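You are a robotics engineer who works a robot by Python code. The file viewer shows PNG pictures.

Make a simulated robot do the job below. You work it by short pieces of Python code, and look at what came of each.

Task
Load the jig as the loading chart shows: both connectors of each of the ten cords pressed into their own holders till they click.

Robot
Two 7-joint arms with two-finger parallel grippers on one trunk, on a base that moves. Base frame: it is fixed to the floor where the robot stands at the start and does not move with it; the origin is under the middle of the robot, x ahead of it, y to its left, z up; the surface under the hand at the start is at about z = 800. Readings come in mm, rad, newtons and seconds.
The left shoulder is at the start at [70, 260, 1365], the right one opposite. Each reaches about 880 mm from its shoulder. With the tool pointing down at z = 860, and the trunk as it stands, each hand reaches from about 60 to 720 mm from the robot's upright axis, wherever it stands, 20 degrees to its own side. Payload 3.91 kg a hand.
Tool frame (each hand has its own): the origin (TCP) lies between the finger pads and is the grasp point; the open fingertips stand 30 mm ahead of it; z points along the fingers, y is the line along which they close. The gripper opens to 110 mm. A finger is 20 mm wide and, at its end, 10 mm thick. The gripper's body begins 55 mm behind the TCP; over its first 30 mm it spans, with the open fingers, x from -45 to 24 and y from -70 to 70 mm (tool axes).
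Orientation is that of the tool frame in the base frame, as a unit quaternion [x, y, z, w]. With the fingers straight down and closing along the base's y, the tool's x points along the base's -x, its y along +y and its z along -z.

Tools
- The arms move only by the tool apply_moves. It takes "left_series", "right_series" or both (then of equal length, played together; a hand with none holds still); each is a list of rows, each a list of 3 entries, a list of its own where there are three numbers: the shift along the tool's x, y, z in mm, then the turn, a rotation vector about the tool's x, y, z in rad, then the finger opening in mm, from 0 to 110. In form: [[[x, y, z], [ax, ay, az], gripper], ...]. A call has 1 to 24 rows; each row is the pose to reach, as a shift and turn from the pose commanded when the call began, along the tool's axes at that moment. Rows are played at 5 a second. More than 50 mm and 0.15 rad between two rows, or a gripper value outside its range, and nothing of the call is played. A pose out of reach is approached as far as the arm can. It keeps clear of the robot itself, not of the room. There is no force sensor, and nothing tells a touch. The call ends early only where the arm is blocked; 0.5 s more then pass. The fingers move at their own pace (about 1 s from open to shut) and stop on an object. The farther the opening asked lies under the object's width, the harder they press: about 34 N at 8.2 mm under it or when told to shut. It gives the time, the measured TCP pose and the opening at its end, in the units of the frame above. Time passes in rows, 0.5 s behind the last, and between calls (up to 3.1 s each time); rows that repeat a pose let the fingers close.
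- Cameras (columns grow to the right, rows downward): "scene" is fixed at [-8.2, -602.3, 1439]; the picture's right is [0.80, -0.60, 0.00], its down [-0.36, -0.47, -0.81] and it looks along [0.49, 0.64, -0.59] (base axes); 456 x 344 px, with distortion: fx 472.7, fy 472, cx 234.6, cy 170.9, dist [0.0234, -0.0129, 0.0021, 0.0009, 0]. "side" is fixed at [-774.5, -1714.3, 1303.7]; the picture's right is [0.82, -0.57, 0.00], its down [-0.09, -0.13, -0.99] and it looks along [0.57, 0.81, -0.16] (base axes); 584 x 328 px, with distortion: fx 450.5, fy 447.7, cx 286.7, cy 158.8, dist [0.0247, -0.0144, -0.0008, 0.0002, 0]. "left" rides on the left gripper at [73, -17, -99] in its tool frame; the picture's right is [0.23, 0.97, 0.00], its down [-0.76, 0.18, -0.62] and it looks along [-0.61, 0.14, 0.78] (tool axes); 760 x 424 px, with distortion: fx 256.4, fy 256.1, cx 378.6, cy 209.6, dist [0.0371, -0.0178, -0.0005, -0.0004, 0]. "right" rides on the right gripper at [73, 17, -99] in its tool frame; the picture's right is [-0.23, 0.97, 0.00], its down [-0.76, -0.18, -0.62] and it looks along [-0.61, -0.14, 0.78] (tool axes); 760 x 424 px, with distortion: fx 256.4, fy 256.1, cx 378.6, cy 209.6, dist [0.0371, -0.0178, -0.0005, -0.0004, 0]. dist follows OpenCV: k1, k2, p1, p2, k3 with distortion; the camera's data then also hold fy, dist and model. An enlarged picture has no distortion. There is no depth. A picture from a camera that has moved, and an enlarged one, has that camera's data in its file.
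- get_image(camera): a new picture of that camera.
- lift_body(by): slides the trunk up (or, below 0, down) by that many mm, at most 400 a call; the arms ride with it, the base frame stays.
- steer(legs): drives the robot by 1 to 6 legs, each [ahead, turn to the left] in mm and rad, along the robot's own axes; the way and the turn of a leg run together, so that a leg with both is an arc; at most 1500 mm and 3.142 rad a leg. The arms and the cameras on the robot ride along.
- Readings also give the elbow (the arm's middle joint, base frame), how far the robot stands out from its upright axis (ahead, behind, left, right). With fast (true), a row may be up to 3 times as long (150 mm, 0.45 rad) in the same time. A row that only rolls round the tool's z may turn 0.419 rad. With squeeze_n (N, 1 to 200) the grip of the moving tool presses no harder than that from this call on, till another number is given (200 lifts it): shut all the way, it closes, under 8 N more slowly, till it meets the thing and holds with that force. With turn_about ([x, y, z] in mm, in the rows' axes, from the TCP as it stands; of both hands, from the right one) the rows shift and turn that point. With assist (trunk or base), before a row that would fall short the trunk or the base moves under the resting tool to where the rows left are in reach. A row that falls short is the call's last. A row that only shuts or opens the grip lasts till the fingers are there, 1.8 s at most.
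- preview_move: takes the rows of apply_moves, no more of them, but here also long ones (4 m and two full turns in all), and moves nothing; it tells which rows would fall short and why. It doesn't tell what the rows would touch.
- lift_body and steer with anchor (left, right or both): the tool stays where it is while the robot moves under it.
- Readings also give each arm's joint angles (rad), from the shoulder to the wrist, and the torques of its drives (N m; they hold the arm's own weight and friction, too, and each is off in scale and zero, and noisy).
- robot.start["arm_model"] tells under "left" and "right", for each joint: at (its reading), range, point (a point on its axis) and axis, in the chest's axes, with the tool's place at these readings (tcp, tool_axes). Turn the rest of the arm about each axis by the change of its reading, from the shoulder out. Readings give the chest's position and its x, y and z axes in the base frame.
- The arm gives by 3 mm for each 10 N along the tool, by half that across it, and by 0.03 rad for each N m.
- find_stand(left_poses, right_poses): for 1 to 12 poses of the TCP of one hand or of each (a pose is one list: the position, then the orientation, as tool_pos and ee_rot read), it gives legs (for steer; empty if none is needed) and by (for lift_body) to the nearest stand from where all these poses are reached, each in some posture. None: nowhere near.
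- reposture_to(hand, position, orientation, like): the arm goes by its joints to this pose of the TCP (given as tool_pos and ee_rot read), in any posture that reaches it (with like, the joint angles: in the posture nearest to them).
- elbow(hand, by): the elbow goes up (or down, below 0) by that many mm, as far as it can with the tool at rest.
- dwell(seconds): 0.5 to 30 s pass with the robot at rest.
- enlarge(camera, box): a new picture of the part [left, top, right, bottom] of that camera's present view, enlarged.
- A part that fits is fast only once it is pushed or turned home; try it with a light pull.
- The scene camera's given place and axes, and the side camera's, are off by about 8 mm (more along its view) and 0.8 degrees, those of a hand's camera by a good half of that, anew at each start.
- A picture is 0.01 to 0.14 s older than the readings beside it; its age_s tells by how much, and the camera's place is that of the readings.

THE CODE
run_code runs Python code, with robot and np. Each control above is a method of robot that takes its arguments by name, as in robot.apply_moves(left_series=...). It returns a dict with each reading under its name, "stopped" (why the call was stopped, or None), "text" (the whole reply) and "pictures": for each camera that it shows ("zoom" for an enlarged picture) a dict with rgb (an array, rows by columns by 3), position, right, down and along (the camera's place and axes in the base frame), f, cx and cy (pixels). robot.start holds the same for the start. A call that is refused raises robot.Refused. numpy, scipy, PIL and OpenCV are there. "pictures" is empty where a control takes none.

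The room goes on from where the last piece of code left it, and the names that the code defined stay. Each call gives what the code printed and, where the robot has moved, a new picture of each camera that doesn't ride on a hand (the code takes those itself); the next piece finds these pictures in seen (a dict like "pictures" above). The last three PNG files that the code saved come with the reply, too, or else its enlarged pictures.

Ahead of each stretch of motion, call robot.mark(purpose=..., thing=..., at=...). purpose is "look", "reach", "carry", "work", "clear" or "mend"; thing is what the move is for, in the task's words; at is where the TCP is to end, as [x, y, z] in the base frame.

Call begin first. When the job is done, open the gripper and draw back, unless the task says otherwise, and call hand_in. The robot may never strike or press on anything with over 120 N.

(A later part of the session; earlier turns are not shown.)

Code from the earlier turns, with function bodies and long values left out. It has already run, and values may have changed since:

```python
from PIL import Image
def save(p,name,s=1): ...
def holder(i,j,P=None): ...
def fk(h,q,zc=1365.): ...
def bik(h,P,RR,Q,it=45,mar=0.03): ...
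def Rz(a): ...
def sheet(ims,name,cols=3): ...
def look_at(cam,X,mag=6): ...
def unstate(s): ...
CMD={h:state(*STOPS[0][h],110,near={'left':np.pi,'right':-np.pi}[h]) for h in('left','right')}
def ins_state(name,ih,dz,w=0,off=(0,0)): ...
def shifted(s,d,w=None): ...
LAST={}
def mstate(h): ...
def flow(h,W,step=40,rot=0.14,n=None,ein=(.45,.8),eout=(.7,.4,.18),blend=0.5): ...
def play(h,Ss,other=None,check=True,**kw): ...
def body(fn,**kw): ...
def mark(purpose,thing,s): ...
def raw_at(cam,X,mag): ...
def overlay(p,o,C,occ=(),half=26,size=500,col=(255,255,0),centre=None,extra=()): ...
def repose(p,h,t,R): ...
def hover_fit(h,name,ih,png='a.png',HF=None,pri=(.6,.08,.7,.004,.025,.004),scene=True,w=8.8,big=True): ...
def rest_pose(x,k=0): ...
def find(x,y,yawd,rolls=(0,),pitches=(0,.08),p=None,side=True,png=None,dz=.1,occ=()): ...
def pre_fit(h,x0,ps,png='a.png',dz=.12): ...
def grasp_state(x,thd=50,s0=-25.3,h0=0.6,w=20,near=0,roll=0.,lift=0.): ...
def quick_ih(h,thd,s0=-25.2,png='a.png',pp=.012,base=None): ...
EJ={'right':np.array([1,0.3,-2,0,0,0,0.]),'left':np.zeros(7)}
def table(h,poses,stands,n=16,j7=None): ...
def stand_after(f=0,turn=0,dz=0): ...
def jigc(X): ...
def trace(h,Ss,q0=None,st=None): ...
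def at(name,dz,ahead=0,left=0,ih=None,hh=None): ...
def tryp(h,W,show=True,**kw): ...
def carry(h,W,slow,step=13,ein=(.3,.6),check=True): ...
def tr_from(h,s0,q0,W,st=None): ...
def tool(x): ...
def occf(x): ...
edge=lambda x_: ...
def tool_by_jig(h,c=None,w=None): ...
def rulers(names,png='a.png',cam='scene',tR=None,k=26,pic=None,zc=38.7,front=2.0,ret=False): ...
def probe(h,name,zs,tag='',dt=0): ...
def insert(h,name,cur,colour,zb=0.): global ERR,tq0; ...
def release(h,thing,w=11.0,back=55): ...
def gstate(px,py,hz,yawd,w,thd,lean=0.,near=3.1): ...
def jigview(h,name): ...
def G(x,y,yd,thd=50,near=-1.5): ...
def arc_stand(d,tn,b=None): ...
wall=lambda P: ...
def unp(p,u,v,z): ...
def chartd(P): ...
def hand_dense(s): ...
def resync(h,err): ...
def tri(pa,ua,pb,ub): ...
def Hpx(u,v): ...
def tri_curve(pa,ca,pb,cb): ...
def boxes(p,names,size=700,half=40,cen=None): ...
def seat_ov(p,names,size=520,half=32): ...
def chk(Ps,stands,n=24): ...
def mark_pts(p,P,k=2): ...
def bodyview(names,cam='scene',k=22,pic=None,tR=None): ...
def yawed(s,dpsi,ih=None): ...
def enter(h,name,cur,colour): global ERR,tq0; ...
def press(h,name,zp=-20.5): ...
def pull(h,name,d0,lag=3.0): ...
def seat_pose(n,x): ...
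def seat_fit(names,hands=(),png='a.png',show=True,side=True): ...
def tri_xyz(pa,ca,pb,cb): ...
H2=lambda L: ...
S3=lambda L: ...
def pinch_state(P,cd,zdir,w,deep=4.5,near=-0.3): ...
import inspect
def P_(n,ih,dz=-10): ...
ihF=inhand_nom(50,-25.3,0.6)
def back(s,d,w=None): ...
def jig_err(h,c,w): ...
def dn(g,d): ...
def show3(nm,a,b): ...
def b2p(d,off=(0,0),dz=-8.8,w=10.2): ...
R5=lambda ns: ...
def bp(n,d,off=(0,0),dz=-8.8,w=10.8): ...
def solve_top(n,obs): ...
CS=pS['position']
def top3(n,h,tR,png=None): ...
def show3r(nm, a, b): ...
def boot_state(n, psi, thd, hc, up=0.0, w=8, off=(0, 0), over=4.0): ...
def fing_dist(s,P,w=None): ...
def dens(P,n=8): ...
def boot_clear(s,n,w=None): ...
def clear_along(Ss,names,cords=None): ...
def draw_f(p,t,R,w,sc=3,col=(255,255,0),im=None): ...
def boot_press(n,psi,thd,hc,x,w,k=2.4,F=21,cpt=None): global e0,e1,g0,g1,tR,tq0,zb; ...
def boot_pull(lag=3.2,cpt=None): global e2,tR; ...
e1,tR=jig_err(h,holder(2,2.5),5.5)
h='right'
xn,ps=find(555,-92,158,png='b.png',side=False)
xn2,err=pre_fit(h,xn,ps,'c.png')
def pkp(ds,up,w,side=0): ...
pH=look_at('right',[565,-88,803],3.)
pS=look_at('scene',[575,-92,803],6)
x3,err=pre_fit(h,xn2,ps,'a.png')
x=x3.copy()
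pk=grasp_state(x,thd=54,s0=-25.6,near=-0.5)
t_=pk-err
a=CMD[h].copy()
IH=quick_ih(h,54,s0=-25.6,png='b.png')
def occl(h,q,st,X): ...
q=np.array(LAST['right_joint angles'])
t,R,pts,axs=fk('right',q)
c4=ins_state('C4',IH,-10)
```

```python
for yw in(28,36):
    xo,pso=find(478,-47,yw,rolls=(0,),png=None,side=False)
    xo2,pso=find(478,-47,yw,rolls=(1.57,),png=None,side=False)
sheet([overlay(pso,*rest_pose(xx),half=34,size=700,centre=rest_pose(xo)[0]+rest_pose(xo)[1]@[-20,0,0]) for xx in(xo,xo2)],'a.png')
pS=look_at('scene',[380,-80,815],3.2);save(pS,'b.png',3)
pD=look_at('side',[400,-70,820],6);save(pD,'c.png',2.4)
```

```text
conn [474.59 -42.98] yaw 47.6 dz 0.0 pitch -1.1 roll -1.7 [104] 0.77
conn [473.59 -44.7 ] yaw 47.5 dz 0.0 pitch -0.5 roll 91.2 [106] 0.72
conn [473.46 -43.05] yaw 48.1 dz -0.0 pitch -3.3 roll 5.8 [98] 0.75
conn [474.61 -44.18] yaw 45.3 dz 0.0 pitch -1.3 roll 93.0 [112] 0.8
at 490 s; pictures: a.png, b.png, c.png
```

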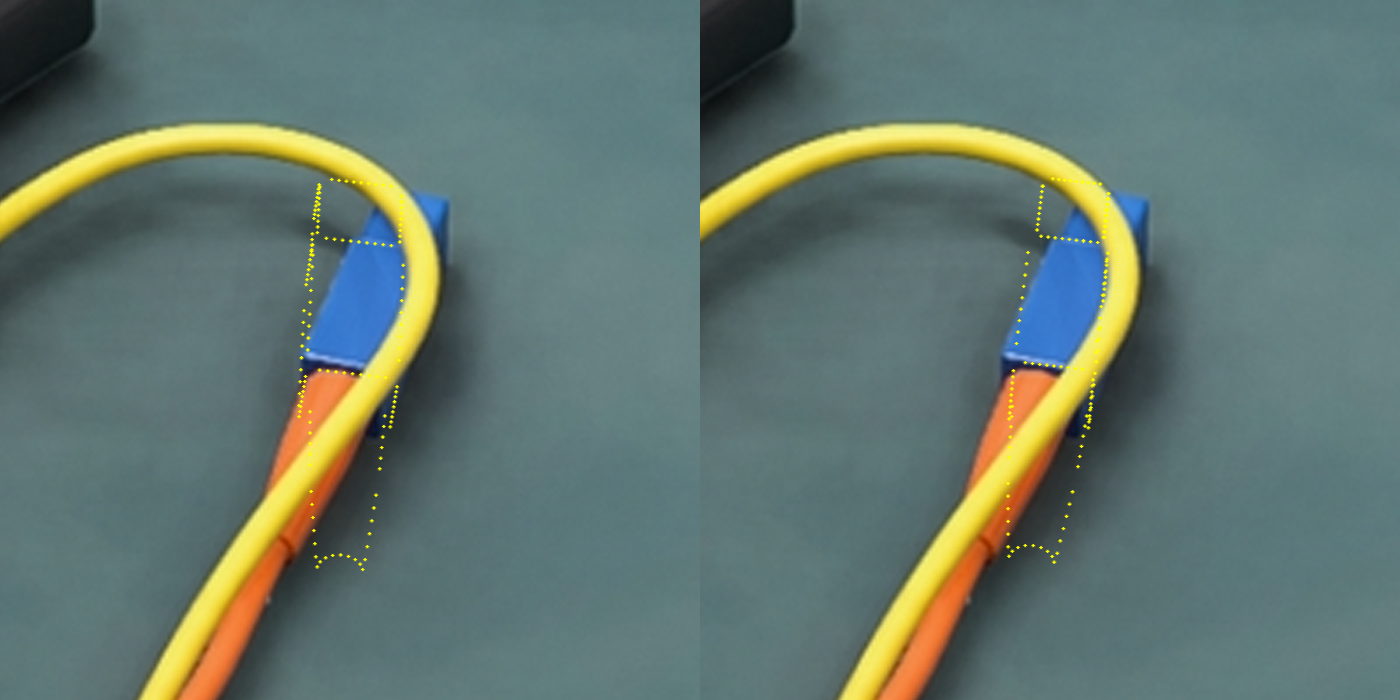

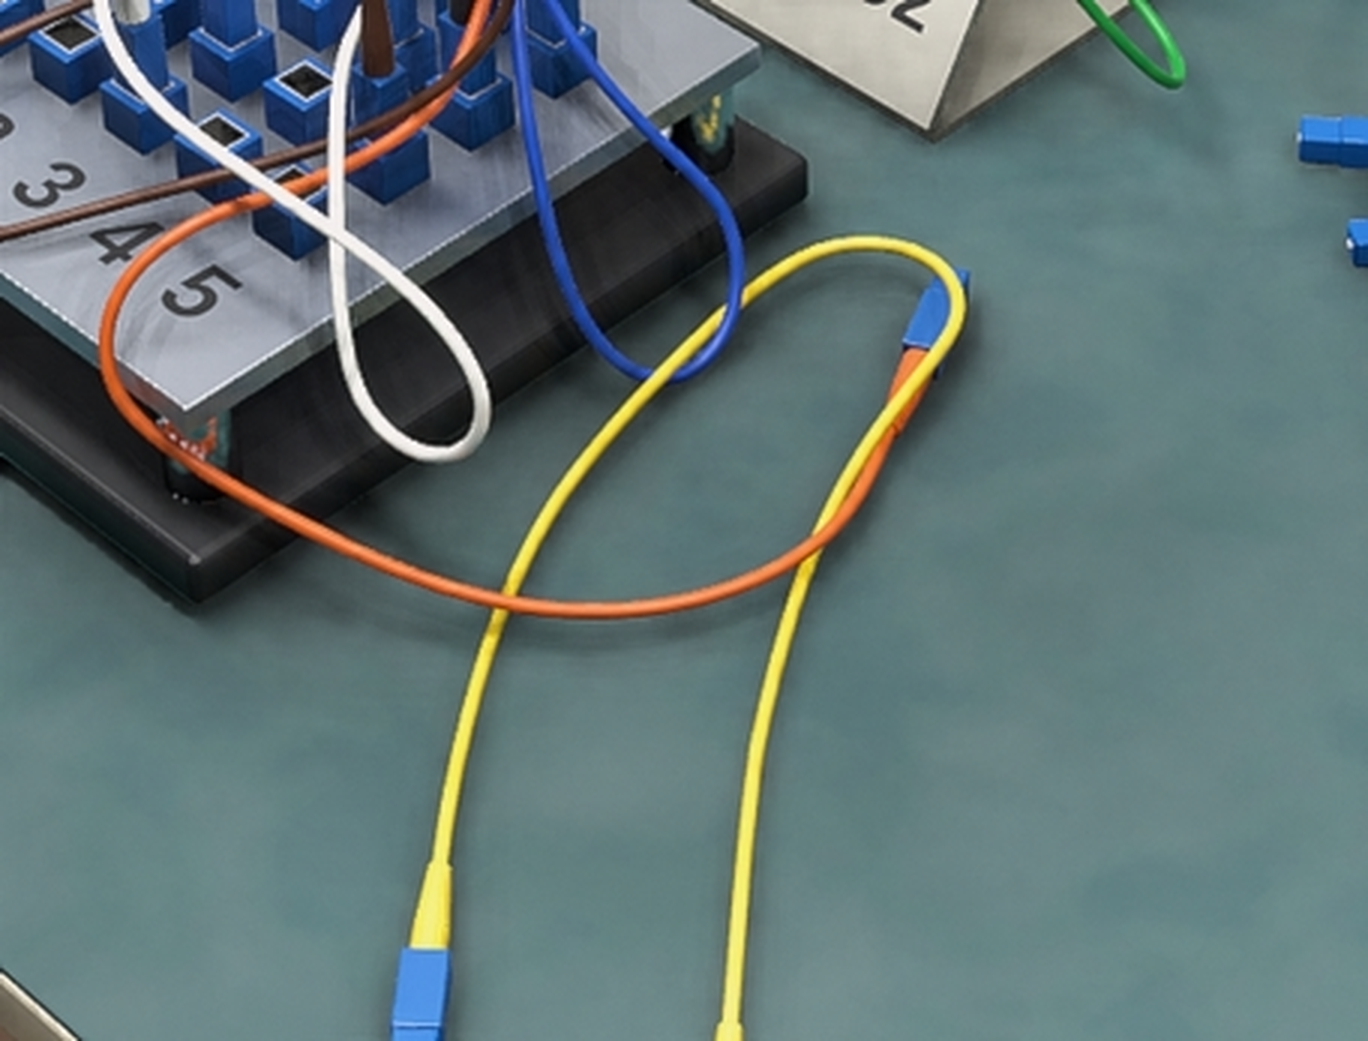

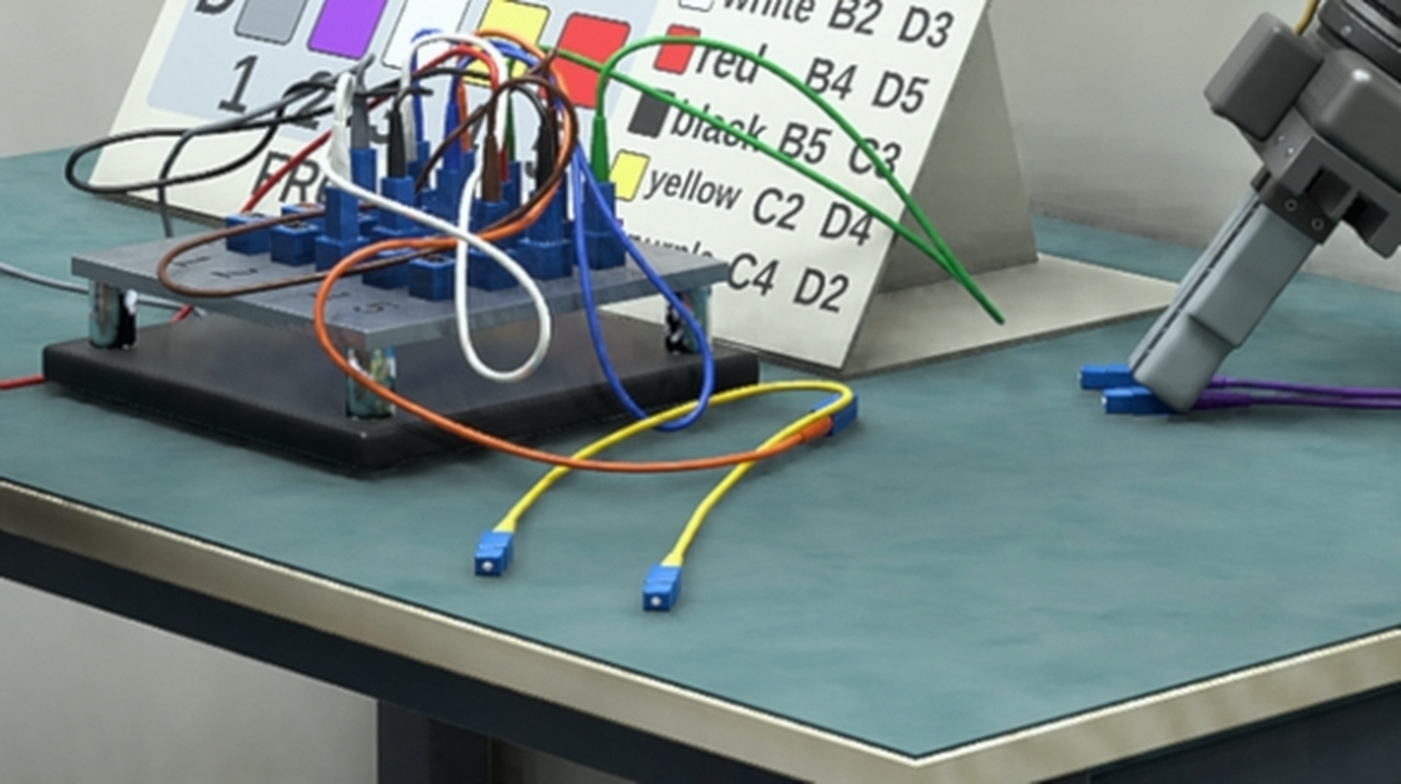

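```python
def sight(h,q,st,X):
    t,R,pts,axs=fk(h,np.array(q),st[3]);B=Rz(st[2]);P=pts@B.T+[st[0],st[1],0];d=(X-CS)/np.linalg.norm(X-CS);o=[]
    for a,b,r in((1,3,62),(3,4,55),(4,6,48)):
        Q=P[a]+np.linspace(0,1,25)[:,None]*(P[b]-P[a])-CS;o.append((np.linalg.norm(Q-np.outer(Q@d,d),axis=1)-r).min())
    return round(min(o))
Ps={'C4':c4,'C4up':shifted(c4,[0,0,60]),'C2':ins_state('C2',ihF,-10),'D4':ins_state('D4',ihF,-10),'y1':G(265,-150,-131,50,0.8),'y2':G(284,-212,-132,50,0.8),'op':np.array([370,-125,805,0.9,0,0,0])}
for f in(-110,-150,-190,-230):
    for dz in(20,60):
        st=stand_after(f,0,dz);m,Q=table(h,list(Ps.values()),[st],n=24)
        print(f,dz,' '.join('%s %5.2f'%(k,v) for k,v in zip(Ps,m[0])),'sight',sight(h,Q[0][0],st,holder(2,3)+[0,0,15]),np.round(Q[0][0],2))
```

```text
-110 20 C4  0.24 C4up  0.13 C2  0.28 D4  0.22 y1  0.27 y2  0.26 op  0.51 sight -9 [ 1.    0.33 -2.14  1.85  0.24 -1.77 -1.05]
-110 60 C4  0.32 C4up  0.21 C2  0.37 D4  0.27 y1  0.23 y2  0.26 op  0.57 sight 6 [ 0.94  0.31 -2.1   1.72  0.05 -1.69 -0.88]
-150 20 C4  0.34 C4up  0.23 C2  0.38 D4  0.30 y1  0.18 y2  0.22 op  0.52 sight -20 [ 0.96  0.37 -1.96  1.76  0.08 -1.66 -1.06]
-150 60 C4  0.42 C4up  0.31 C2  0.48 D4  0.40 y1  0.19 y2  0.22 op  0.54 sight -6 [ 0.94  0.32 -2.05  1.63  0.19 -1.59 -1.07]
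-190 20 C4  0.45 C4up  0.28 C2  0.47 D4  0.41 y1  0.18 y2  0.14 op  0.52 sight -19 [ 0.92  0.29 -1.63  1.57 -0.99 -1.56 -0.31]
-190 60 C4  0.54 C4up  0.40 C2  0.54 D4  0.52 y1  0.11 y2  0.17 op  0.57 sight 20 [ 0.97  0.26 -1.87  1.48 -0.62 -1.47 -0.45]
-230 20 C4  0.59 C4up  0.43 C2  0.54 D4  0.52 y1 -1.00 y2  0.11 op  0.53 sight -31 [ 0.78  0.3  -1.72  1.45  0.88 -1.41 -2.04]
-230 60 C4  0.60 C4up  0.52 C2  0.50 D4  0.60 y1 -1.00 y2 -1.00 op  0.57 sight -41 [ 0.87  0.3  -1.82  1.39  0.26 -1.38 -1.35]
at 490 s; pictures: none, as the robot has not moved
```

```python
mark('carry','purple connector to C4',c4)
a=CMD[h].copy()
Ss=flow(h,[shifted(a,[-6,3,22]),np.array([540,-100,872,-0.3,-0.15,0,0]),np.array([520,-90,890,0.0,0.35,0,0])],ein=(.3,.6),eout=(.7,.4))
print('wall %.0f chart %.0f'%(min(wall(hand_dense(q)) for q in Ss),min(chartd(hand_dense(q)) for q in Ss)))
play(h,Ss)
body(robot.lift_body,by=55)
body(robot.steer,legs=[[-150,0]])
for k in CMD: print(k,np.round(mstate(k)-CMD[k],3),np.round(CMD[k],2))
save(look_at('scene',[480,-100,850],2),'a.png',2.6)
```

```text
wall 23 chart 45
t=493.1 right tip [521.23 -86.82 888.41] err [ 1.23  3.18 -1.59] [-0.0035, 0.0014, 0.0085] w 7.8 q [ 1.48  0.74 -2.11  2.08 -1.13 -0.69  0.22] chest 1330.8
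base [-36.2, -5.4, 0.485] chest [-37.2, -7.1, 1384.3] None
base [-173.5, -75.3, 0.482] chest [-172.6, -77.6, 1384.6] None
left [ 0.07 -1.89  1.33  0.    0.    0.    0.3 ] [ 155.35  313.51 1004.24   -1.2     0.6     0.     20.  ]
right [ 2.64  3.46 -1.71 -0.    0.    0.01  7.8 ] [ 386.01 -157.44  944.65    0.      0.35   -0.      0.  ]
at 500 s; pictures: scene, side, a.png
```

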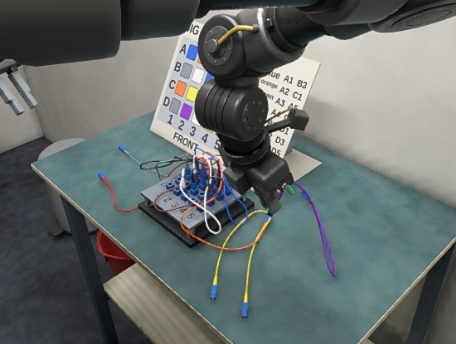

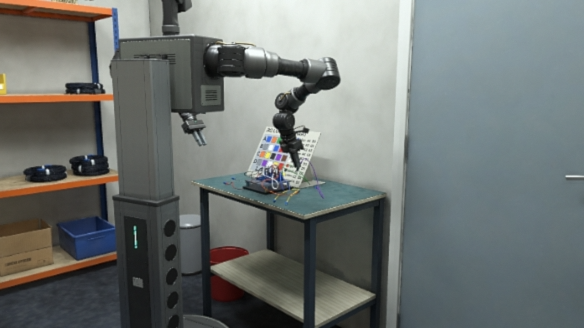

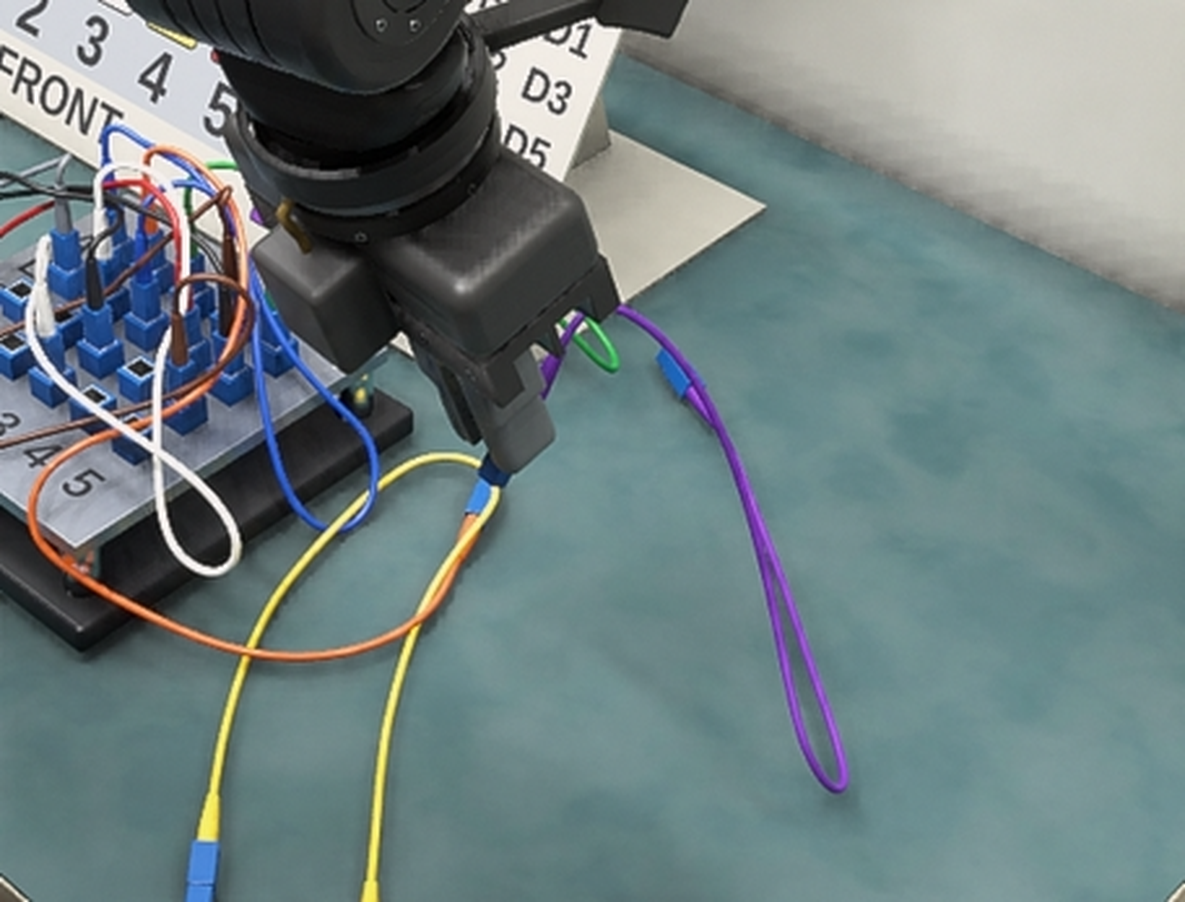

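```python
EJ['right']=np.array([1.5,2.3,-1.2,0,0,0,0])
W=[np.array([350,-60,962,0.1,0.72,0,0]),at('C4',76,-16,-6),at('C4',40,-4)]
Ss=tryp(h,W,ein=(.3,.6));print(np.round(trace(h,Ss)[-1],2),sight(h,trace(h,Ss)[-1][:7],stand_after(),holder(2,3)+[0,0,15]))
play(h,Ss)
e,tR=jig_err('right',holder(2,2.5),8.8)
pH=repose(raw_at('right',holder(2,3)+[0,0,25],2.8),'right',*tR);save(pH,'b.png',1.8)
save(look_at('scene',[420,-60,860],2.2),'a.png',2.6)
```

```text
9 R5,6,7,8,9:j3, 5 q3 max -2.15 j5 min -1.47 j6 min -0.90 j2 min -0.24 end [ 1.37 -0.23 -2.57  1.65 -1.47 -0.89  1.13]
[ 1.37 -0.23 -2.57  1.65 -1.47 -0.89  1.13  0.04] 74
Traceback (most recent call last):
  File "code319", line 4, in <module>
    play(h,Ss)
    ~~~~^^^^^^
  File "code23", line 33, in play
    if 'every row' not in t: raise RuntimeError(t)
                             ^^^^^^^^^^^^^^^^^^^^^
RuntimeError: right hand would fall short: row 5, 6, 7, 8, 9 (row 5: joint 3, 5 at its end (1 is at the shoulder); short by 20.0 mm and 0.07 rad; another posture of the arm reaches the last pose; with assist the robot looks for a place from which the rows are in reach)
at 504 s; pictures: scene, side
```

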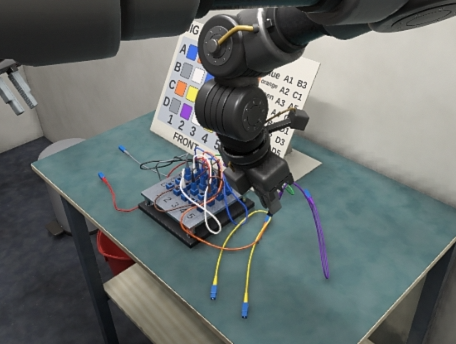

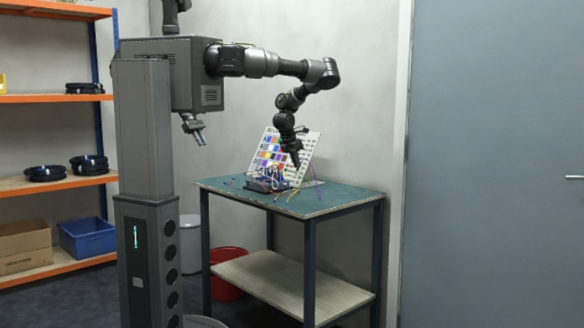

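```python
st=stand_after();q0=np.array(LAST['right_joint angles']);print(q0,LAST.get('right_elbow'),[k for k in LAST if 'elbow' in k])
B=Rz(st[2]);p_,R_=unstate(CMD[h])
Qs=q0+np.outer(np.linspace(0,1,9),[-.7,0.1,.5,0,.9,-.2,-1.2])
Q,ee,_=bik(h,np.repeat((B.T@(p_-[st[0],st[1],st[3]]))[None],9,0),np.repeat((B.T@R_)[None],9,0),Qs,it=40,mar=0.0)
Ss=flow(h,W+[at('C4',-10)],ein=(.3,.6))
for q in Q:
    el=fk(h,q,st[3])[2][3];T=trace(h,Ss,q0=q)
    print(np.round(q,2),'elbow z %.0f'%el[2],'-> end',np.round(T[-1],2),'min j5 %.2f'%T[:,4].min(),'sight',sight(h,T[-1][:7],st,holder(2,3)+[0,0,15]))
save(look_at('scene',[480,-130,830],2.6),'a.png',2.6)
```

```text
[ 1.49  0.72 -2.14  2.08 -1.12 -0.69  0.24] [384.4, -338.0, 1345.7] ['left_elbow', 'right_elbow']
[ 1.5   0.72 -2.14  2.08 -1.13 -0.68  0.24] elbow z 1345 -> end [ 1.23 -0.21 -2.57  1.47 -1.44 -0.98  1.03  0.  ] min j5 -1.47 sight 62
[ 1.47  0.73 -2.1   2.08 -1.16 -0.69  0.23] elbow z 1340 -> end [ 1.23 -0.21 -2.57  1.47 -1.44 -0.98  1.03  0.  ] min j5 -1.47 sight 62
[ 1.44  0.74 -2.05  2.07 -1.19 -0.69  0.23] elbow z 1333 -> end [ 1.23 -0.21 -2.57  1.47 -1.44 -0.98  1.03  0.  ] min j5 -1.47 sight 62
[ 1.41  0.75 -2.    2.07 -1.22 -0.7   0.22] elbow z 1326 -> end [ 1.23 -0.21 -2.57  1.47 -1.44 -0.98  1.03  0.  ] min j5 -1.47 sight 62
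[ 1.38  0.76 -1.95  2.07 -1.26 -0.71  0.21] elbow z 1318 -> end [ 1.23 -0.21 -2.57  1.47 -1.44 -0.98  1.03  0.  ] min j5 -1.47 sight 62
[ 1.34  0.77 -1.88  2.07 -1.3  -0.71  0.2 ] elbow z 1309 -> end [ 1.23 -0.21 -2.57  1.47 -1.44 -0.98  1.03  0.  ] min j5 -1.47 sight 62
[ 1.3   0.78 -1.82  2.06 -1.34 -0.72  0.2 ] elbow z 1300 -> end [ 1.23 -0.21 -2.57  1.47 -1.44 -0.98  1.03  0.  ] min j5 -1.47 sight 62
[ 1.25  0.79 -1.75  2.06 -1.39 -0.73  0.19] elbow z 1289 -> end [ 1.23 -0.21 -2.57  1.47 -1.44 -0.98  1.03  0.  ] min j5 -1.47 sight 62
[ 1.19  0.8  -1.66  2.06 -1.44 -0.75  0.18] elbow z 1277 -> end [ 1.23 -0.21 -2.57  1.47 -1.44 -0.98  1.03  0.  ] min j5 -1.47 sight 62
at 506 s; pictures: a.png
```

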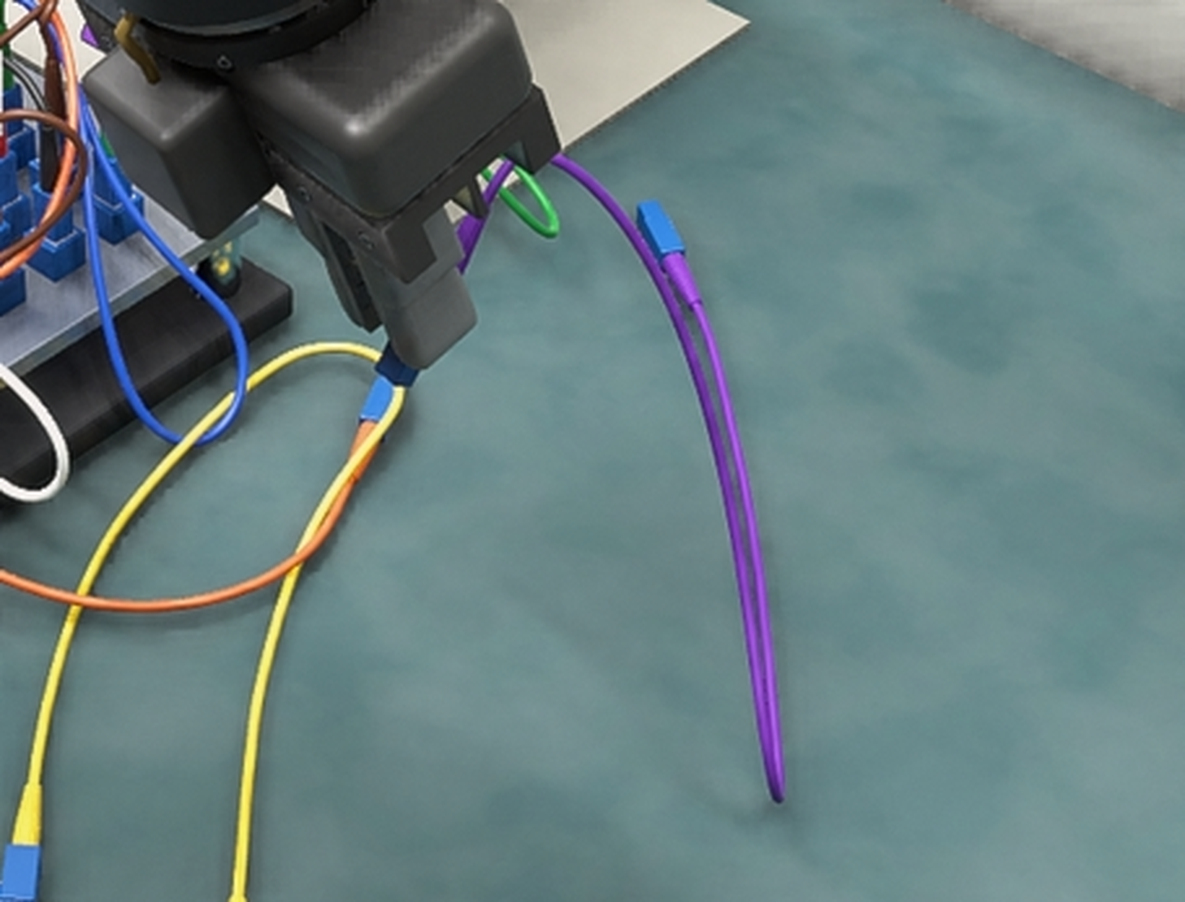

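```python
for mid in([[350,-130,955,0.5,0.8],[335,-40,962,0.35,0.95]],[[350,-130,955,0.8,0.8],[335,-40,962,0.5,0.95]],[[330,-140,955,0.3,0.9],[330,-40,962,0.2,0.95]],[[320,-150,955,0.7,0.9],[325,-50,962,0.5,1.0]]):
    W=[np.r_[m,0,0] for m in mid]+[at('C4',76,-16,-6),at('C4',40,-4),at('C4',-10)]
    Ss=tryp(h,W,ein=(.3,.6));T=trace(h,Ss);print('   sight',sight(h,T[-1][:7],st,holder(2,3)+[0,0,15]))
```

```text
13 ok q3 max -1.54 j5 min -1.15 j6 min -1.79 j2 min 0.32 end [ 0.91  0.32 -1.84  1.62 -0.54 -1.6  -0.54]
   sight 9
15 R9,10,11,12,13,14:j5, 7 q3 max -1.25 j5 min -1.13 j6 min -1.13 j2 min 0.14 end [ 0.31  0.14 -1.26  1.48  1.42 -0.96 -2.93]
   sight 33
13 R4,5,6,7,8,9,10,11,12:j3, 5 q3 max -2.15 j5 min -1.47 j6 min -1.29 j2 min -0.24 end [ 1.23 -0.21 -2.57  1.47 -1.44 -0.98  1.03]
   sight 62
15 R5,6,7,8,9,10,11,12,13,14,15:the arm ca q3 max -1.25 j5 min -1.13 j6 min -1.27 j2 min 0.14 end [ 0.31  0.14 -1.26  1.48  1.42 -0.96 -2.93]
   sight 33
at 506 s; pictures: scene, side
```

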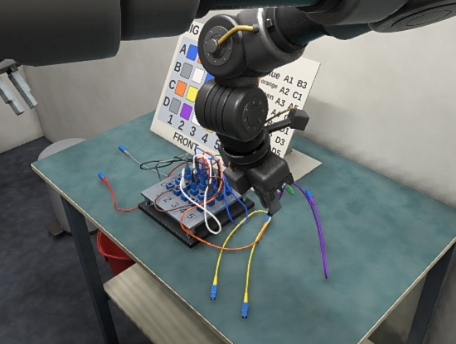

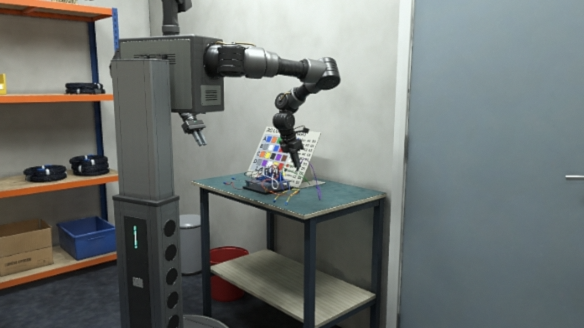

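```python
W=[np.r_[m,0,0] for m in [[350,-130,955,0.5,0.8],[335,-40,962,0.35,0.95]]]+[at('C4',76,-16,-6),at('C4',40,-4)]
Ss=flow(h,W,ein=(.3,.6),step=34)
play(h,Ss)
e,tR=jig_err('right',holder(2,2.5),8.8)
pH=repose(raw_at('right',holder(2,3)+[0,0,25],2.8),'right',*tR);save(pH,'b.png',1.8)
save(look_at('scene',[420,-60,860],2.2),'a.png',2.6)
```

```text
t=509.5 right tip [366.85  37.09 916.78] err [ 4.93  3.62 -0.02] [-0.0047, 0.0069, 0.0034] w 7.8 q [ 0.87  0.39 -1.69  1.8  -0.44 -1.72 -0.79] chest 1384.0
jig fit [27] 0.35 err [2.96 2.68 0.84] [-0.0042, 0.0067, 0.0036]
at 509 s; pictures: scene, side, b.png, a.png
```

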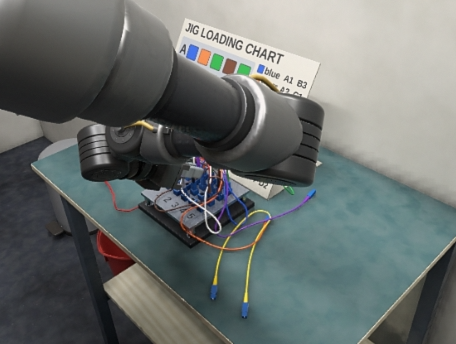

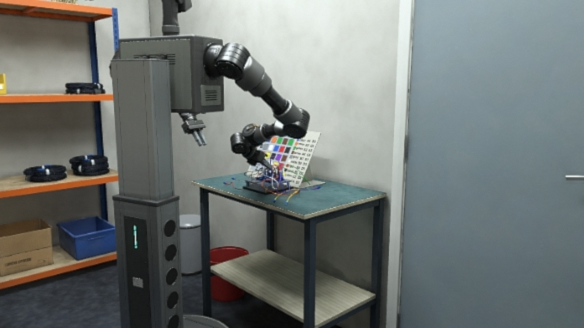

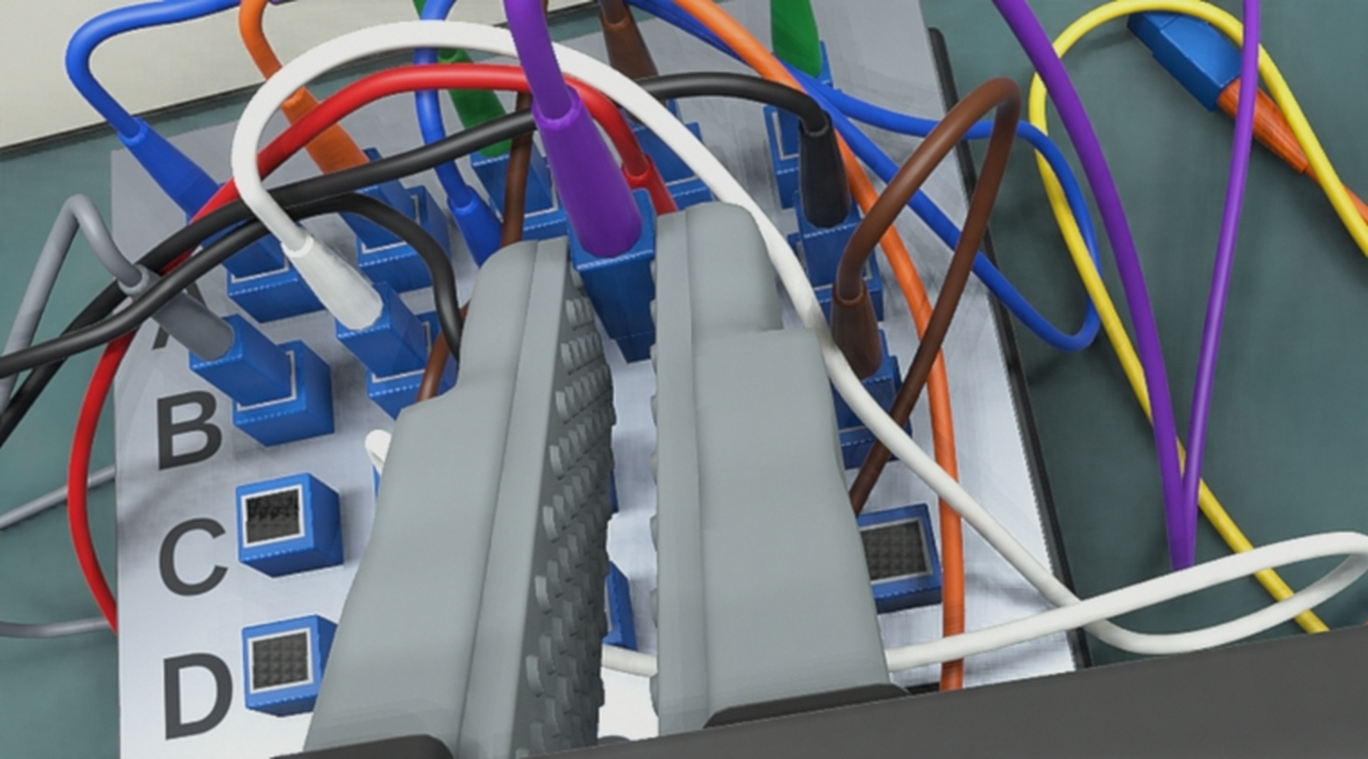

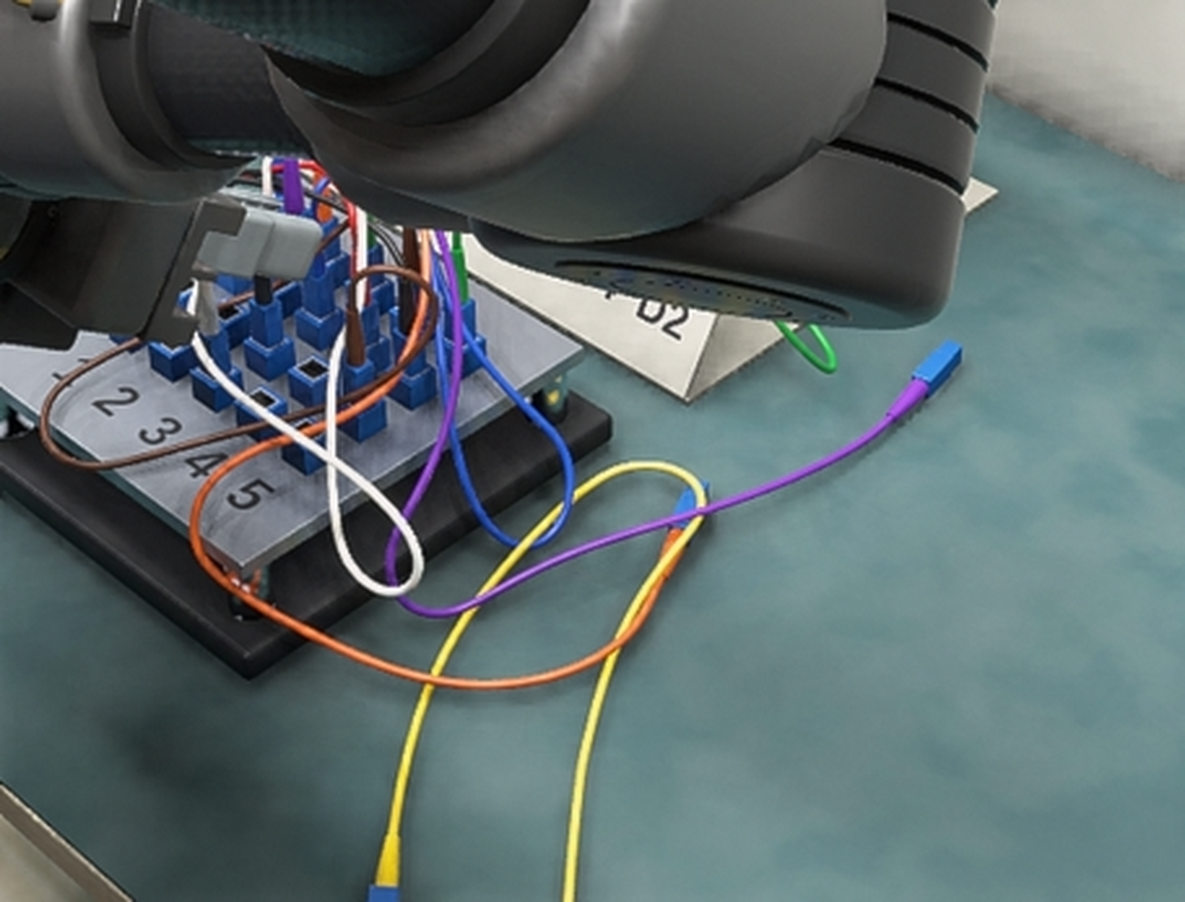

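```python
EJ['right']=e.copy()
tg=at('C4',5.5);tg[3:6]-=e[3:6]
play(h,flow(h,[tg],step=13,eout=(.6,.3,.1)))
IH,cur=hover_fit(h,'C4',IH)
```

```text
t=510.9 right tip [368.03  37.54 881.14] err [3.6  3.94 0.87] [-0.0008, 0.002, 0.0053] w 7.8 q [ 0.9   0.35 -1.82  1.69 -0.43 -1.63 -0.68] chest 1384.0
tool corr [-1.53 -0.75 -0.01] [0.0014, -0.0009, 0.0004] [47, 8] 0.4
in hand d [ 0.06 -0.02 -0.09] [0.0, -0.009, -0.004] depth 0.40 [60, 72, 50] 0.39 slant 54.66 deg, finger corner s -25.17 h 2.09, nose y -0.07, yaw -0.19 roll 0.00
NOSE from C4 ahead -0.80 left 0.84 up 5.09 | tilt about ahead 0.007 left 0.012 up 0.004
at 511 s; pictures: scene, side, a.png, b.png
```

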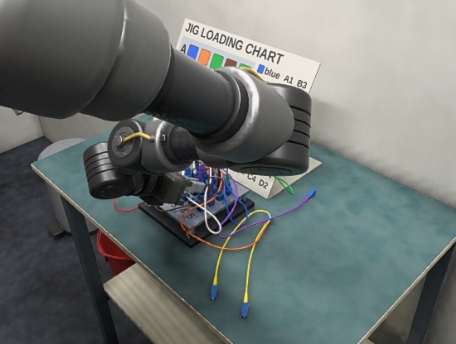

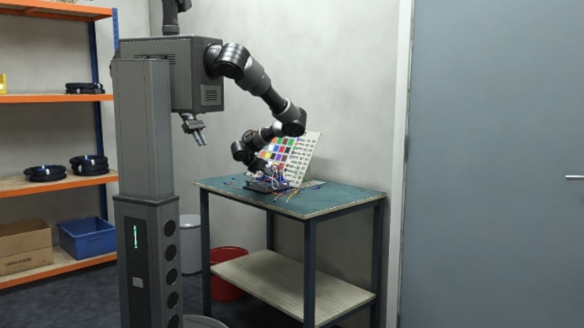

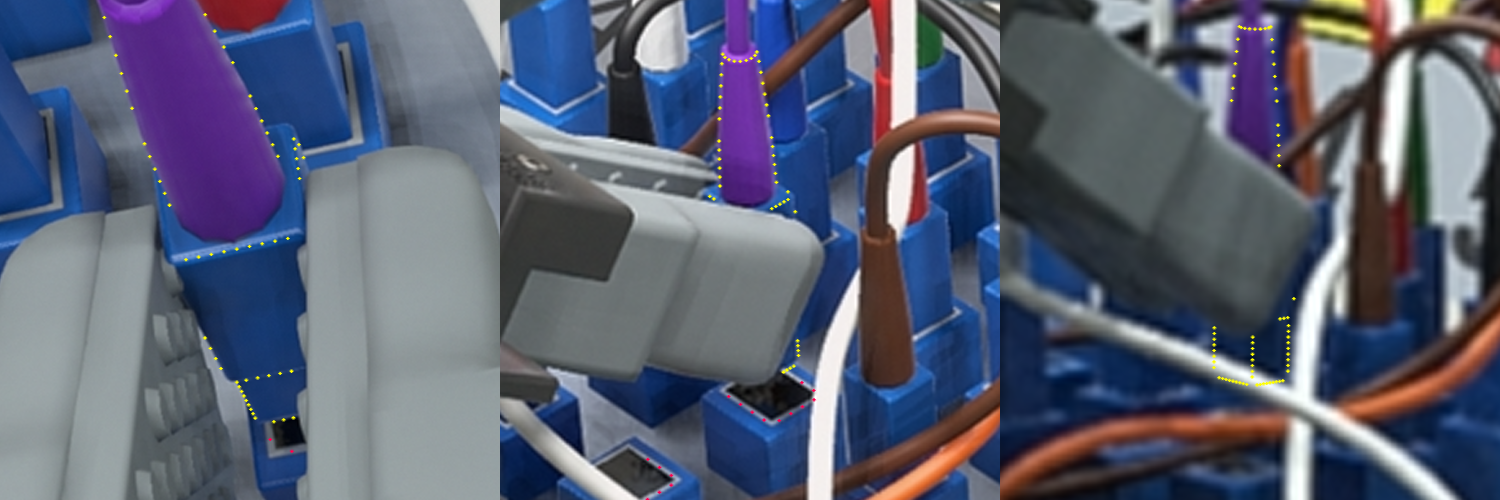

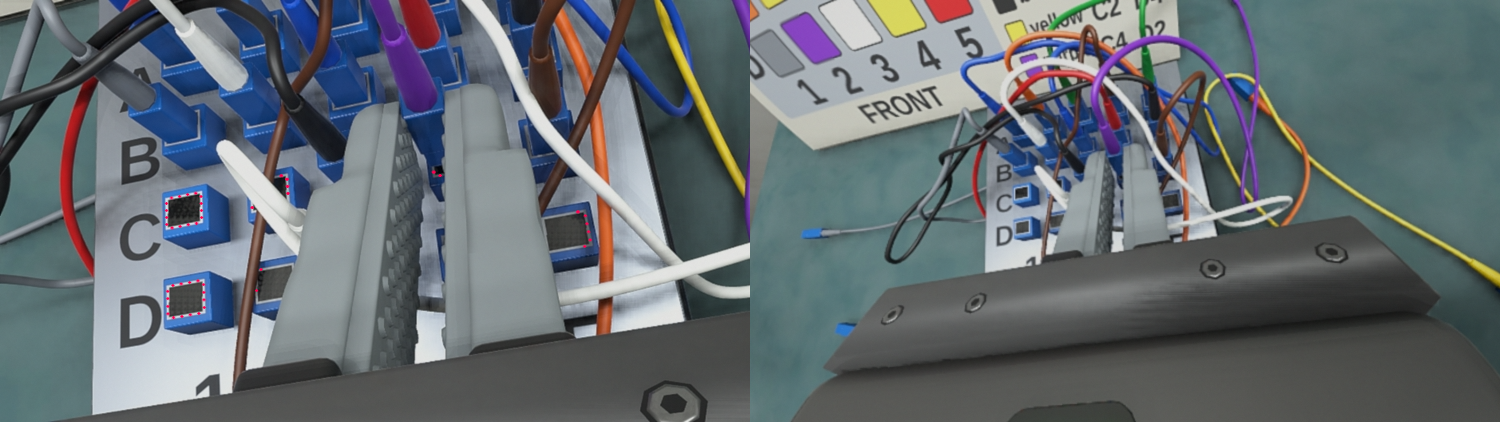

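```python
if enter(h,'C4',cur,'purple'):
    d0=press(h,'C4',-19.5)
    Image.fromarray(R5(['C4','C5'])).save('a.png')
```

```text
t=512.2 right tip [368.18  37.31 873.4 ] err [3.08 4.33 2.78] [-0.0021, 0.0099, 0.0118] w 7.8 q [ 0.92  0.33 -1.87  1.65 -0.42 -1.62 -0.64] chest 1384.1
force [ 0.9   2.07 -4.8 ]
nose from C4 ahead 0.32 left 0.19 up -2.74 | tilt 0.005 -0.007 -0.001 [56, 6] 0.43 lag [0.18 0.13 1.73]
t=513.5 right tip [368.2   36.94 864.94] err [3.1  3.96 9.32] [-0.0083, 0.0292, 0.0109] w 7.7 q [ 0.93  0.3  -1.92  1.61 -0.41 -1.62 -0.6 ] chest 1384.3
force [  1.43   3.45 -22.14]
nose from C4 ahead 0.18 left 0.15 up -11.62 | tilt 0.005 -0.028 -0.007 [63, 6] 0.41 lag [-0.31  0.06  7.75]
at 514 s; pictures: scene, side, b.png, c.png, a.png
```

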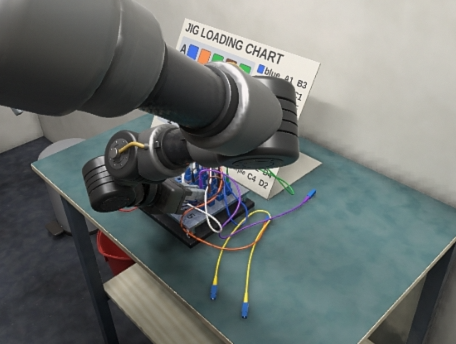

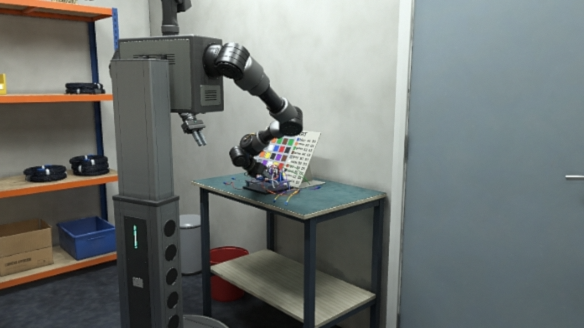

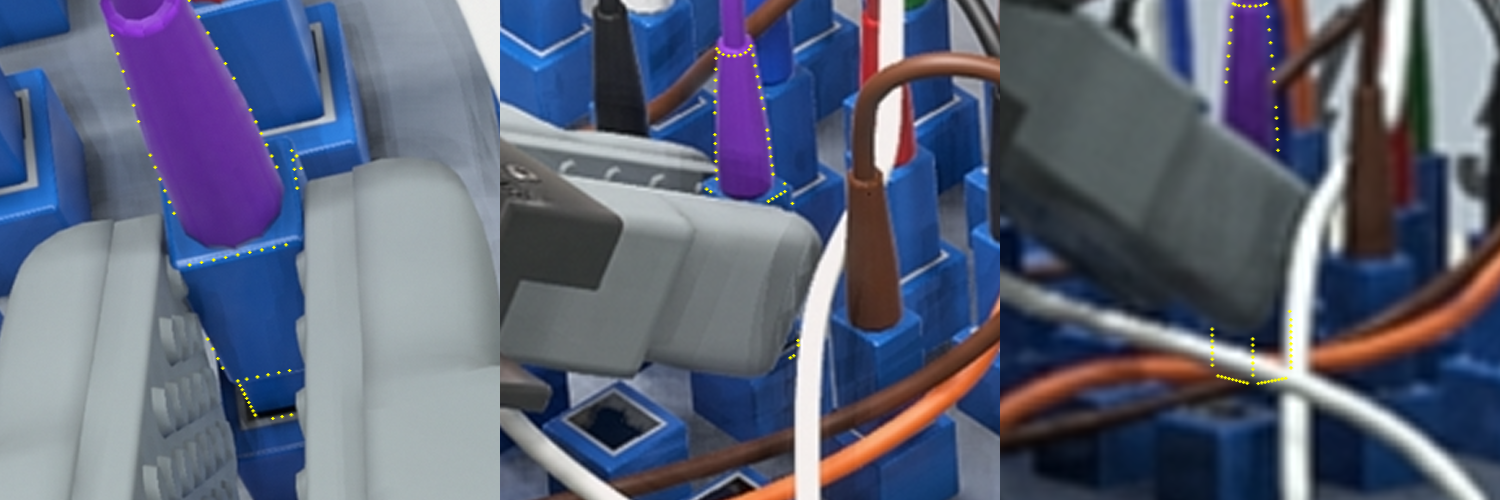

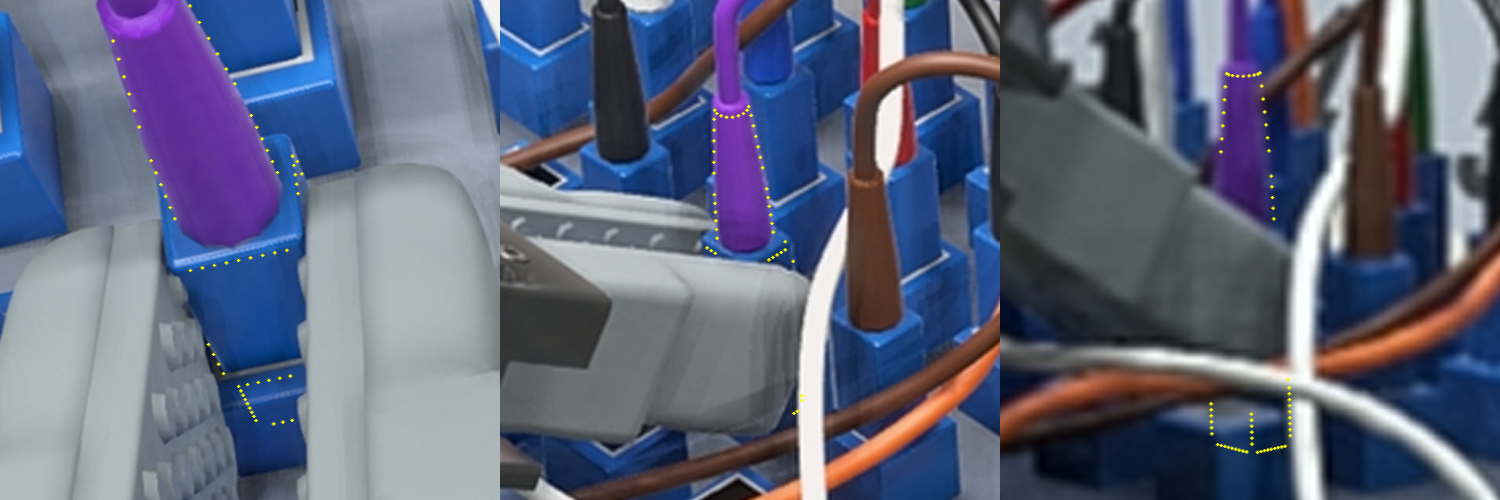

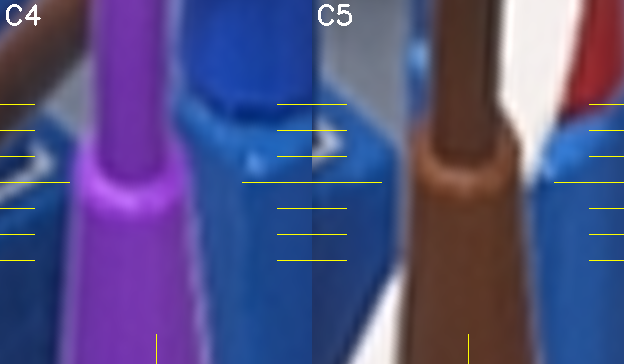

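```python
ra=R5(['C4'])
d=pull(h,'C4',d0,2.9)
Image.fromarray(np.hstack([ra,R5(['C4'])])).save('b.png')
```

```text
t=514.6 right tip [368.01  37.06 864.62] err [ 2.91  4.08 -1.78] [0.0001, -0.0054, 0.0108] w 7.9 q [ 0.91  0.32 -1.87  1.64 -0.42 -1.6  -0.63] chest 1383.4
force [ 1.67 -0.88  7.68]
nose from C4 ahead -0.13 left 0.08 up -11.52 | tilt 0.005 0.006 0.001 [64, 8] 0.41 lag [-0.03 -0.01 -2.77]
rise 0.10
at 515 s; pictures: scene, side, a.png, b.png
```

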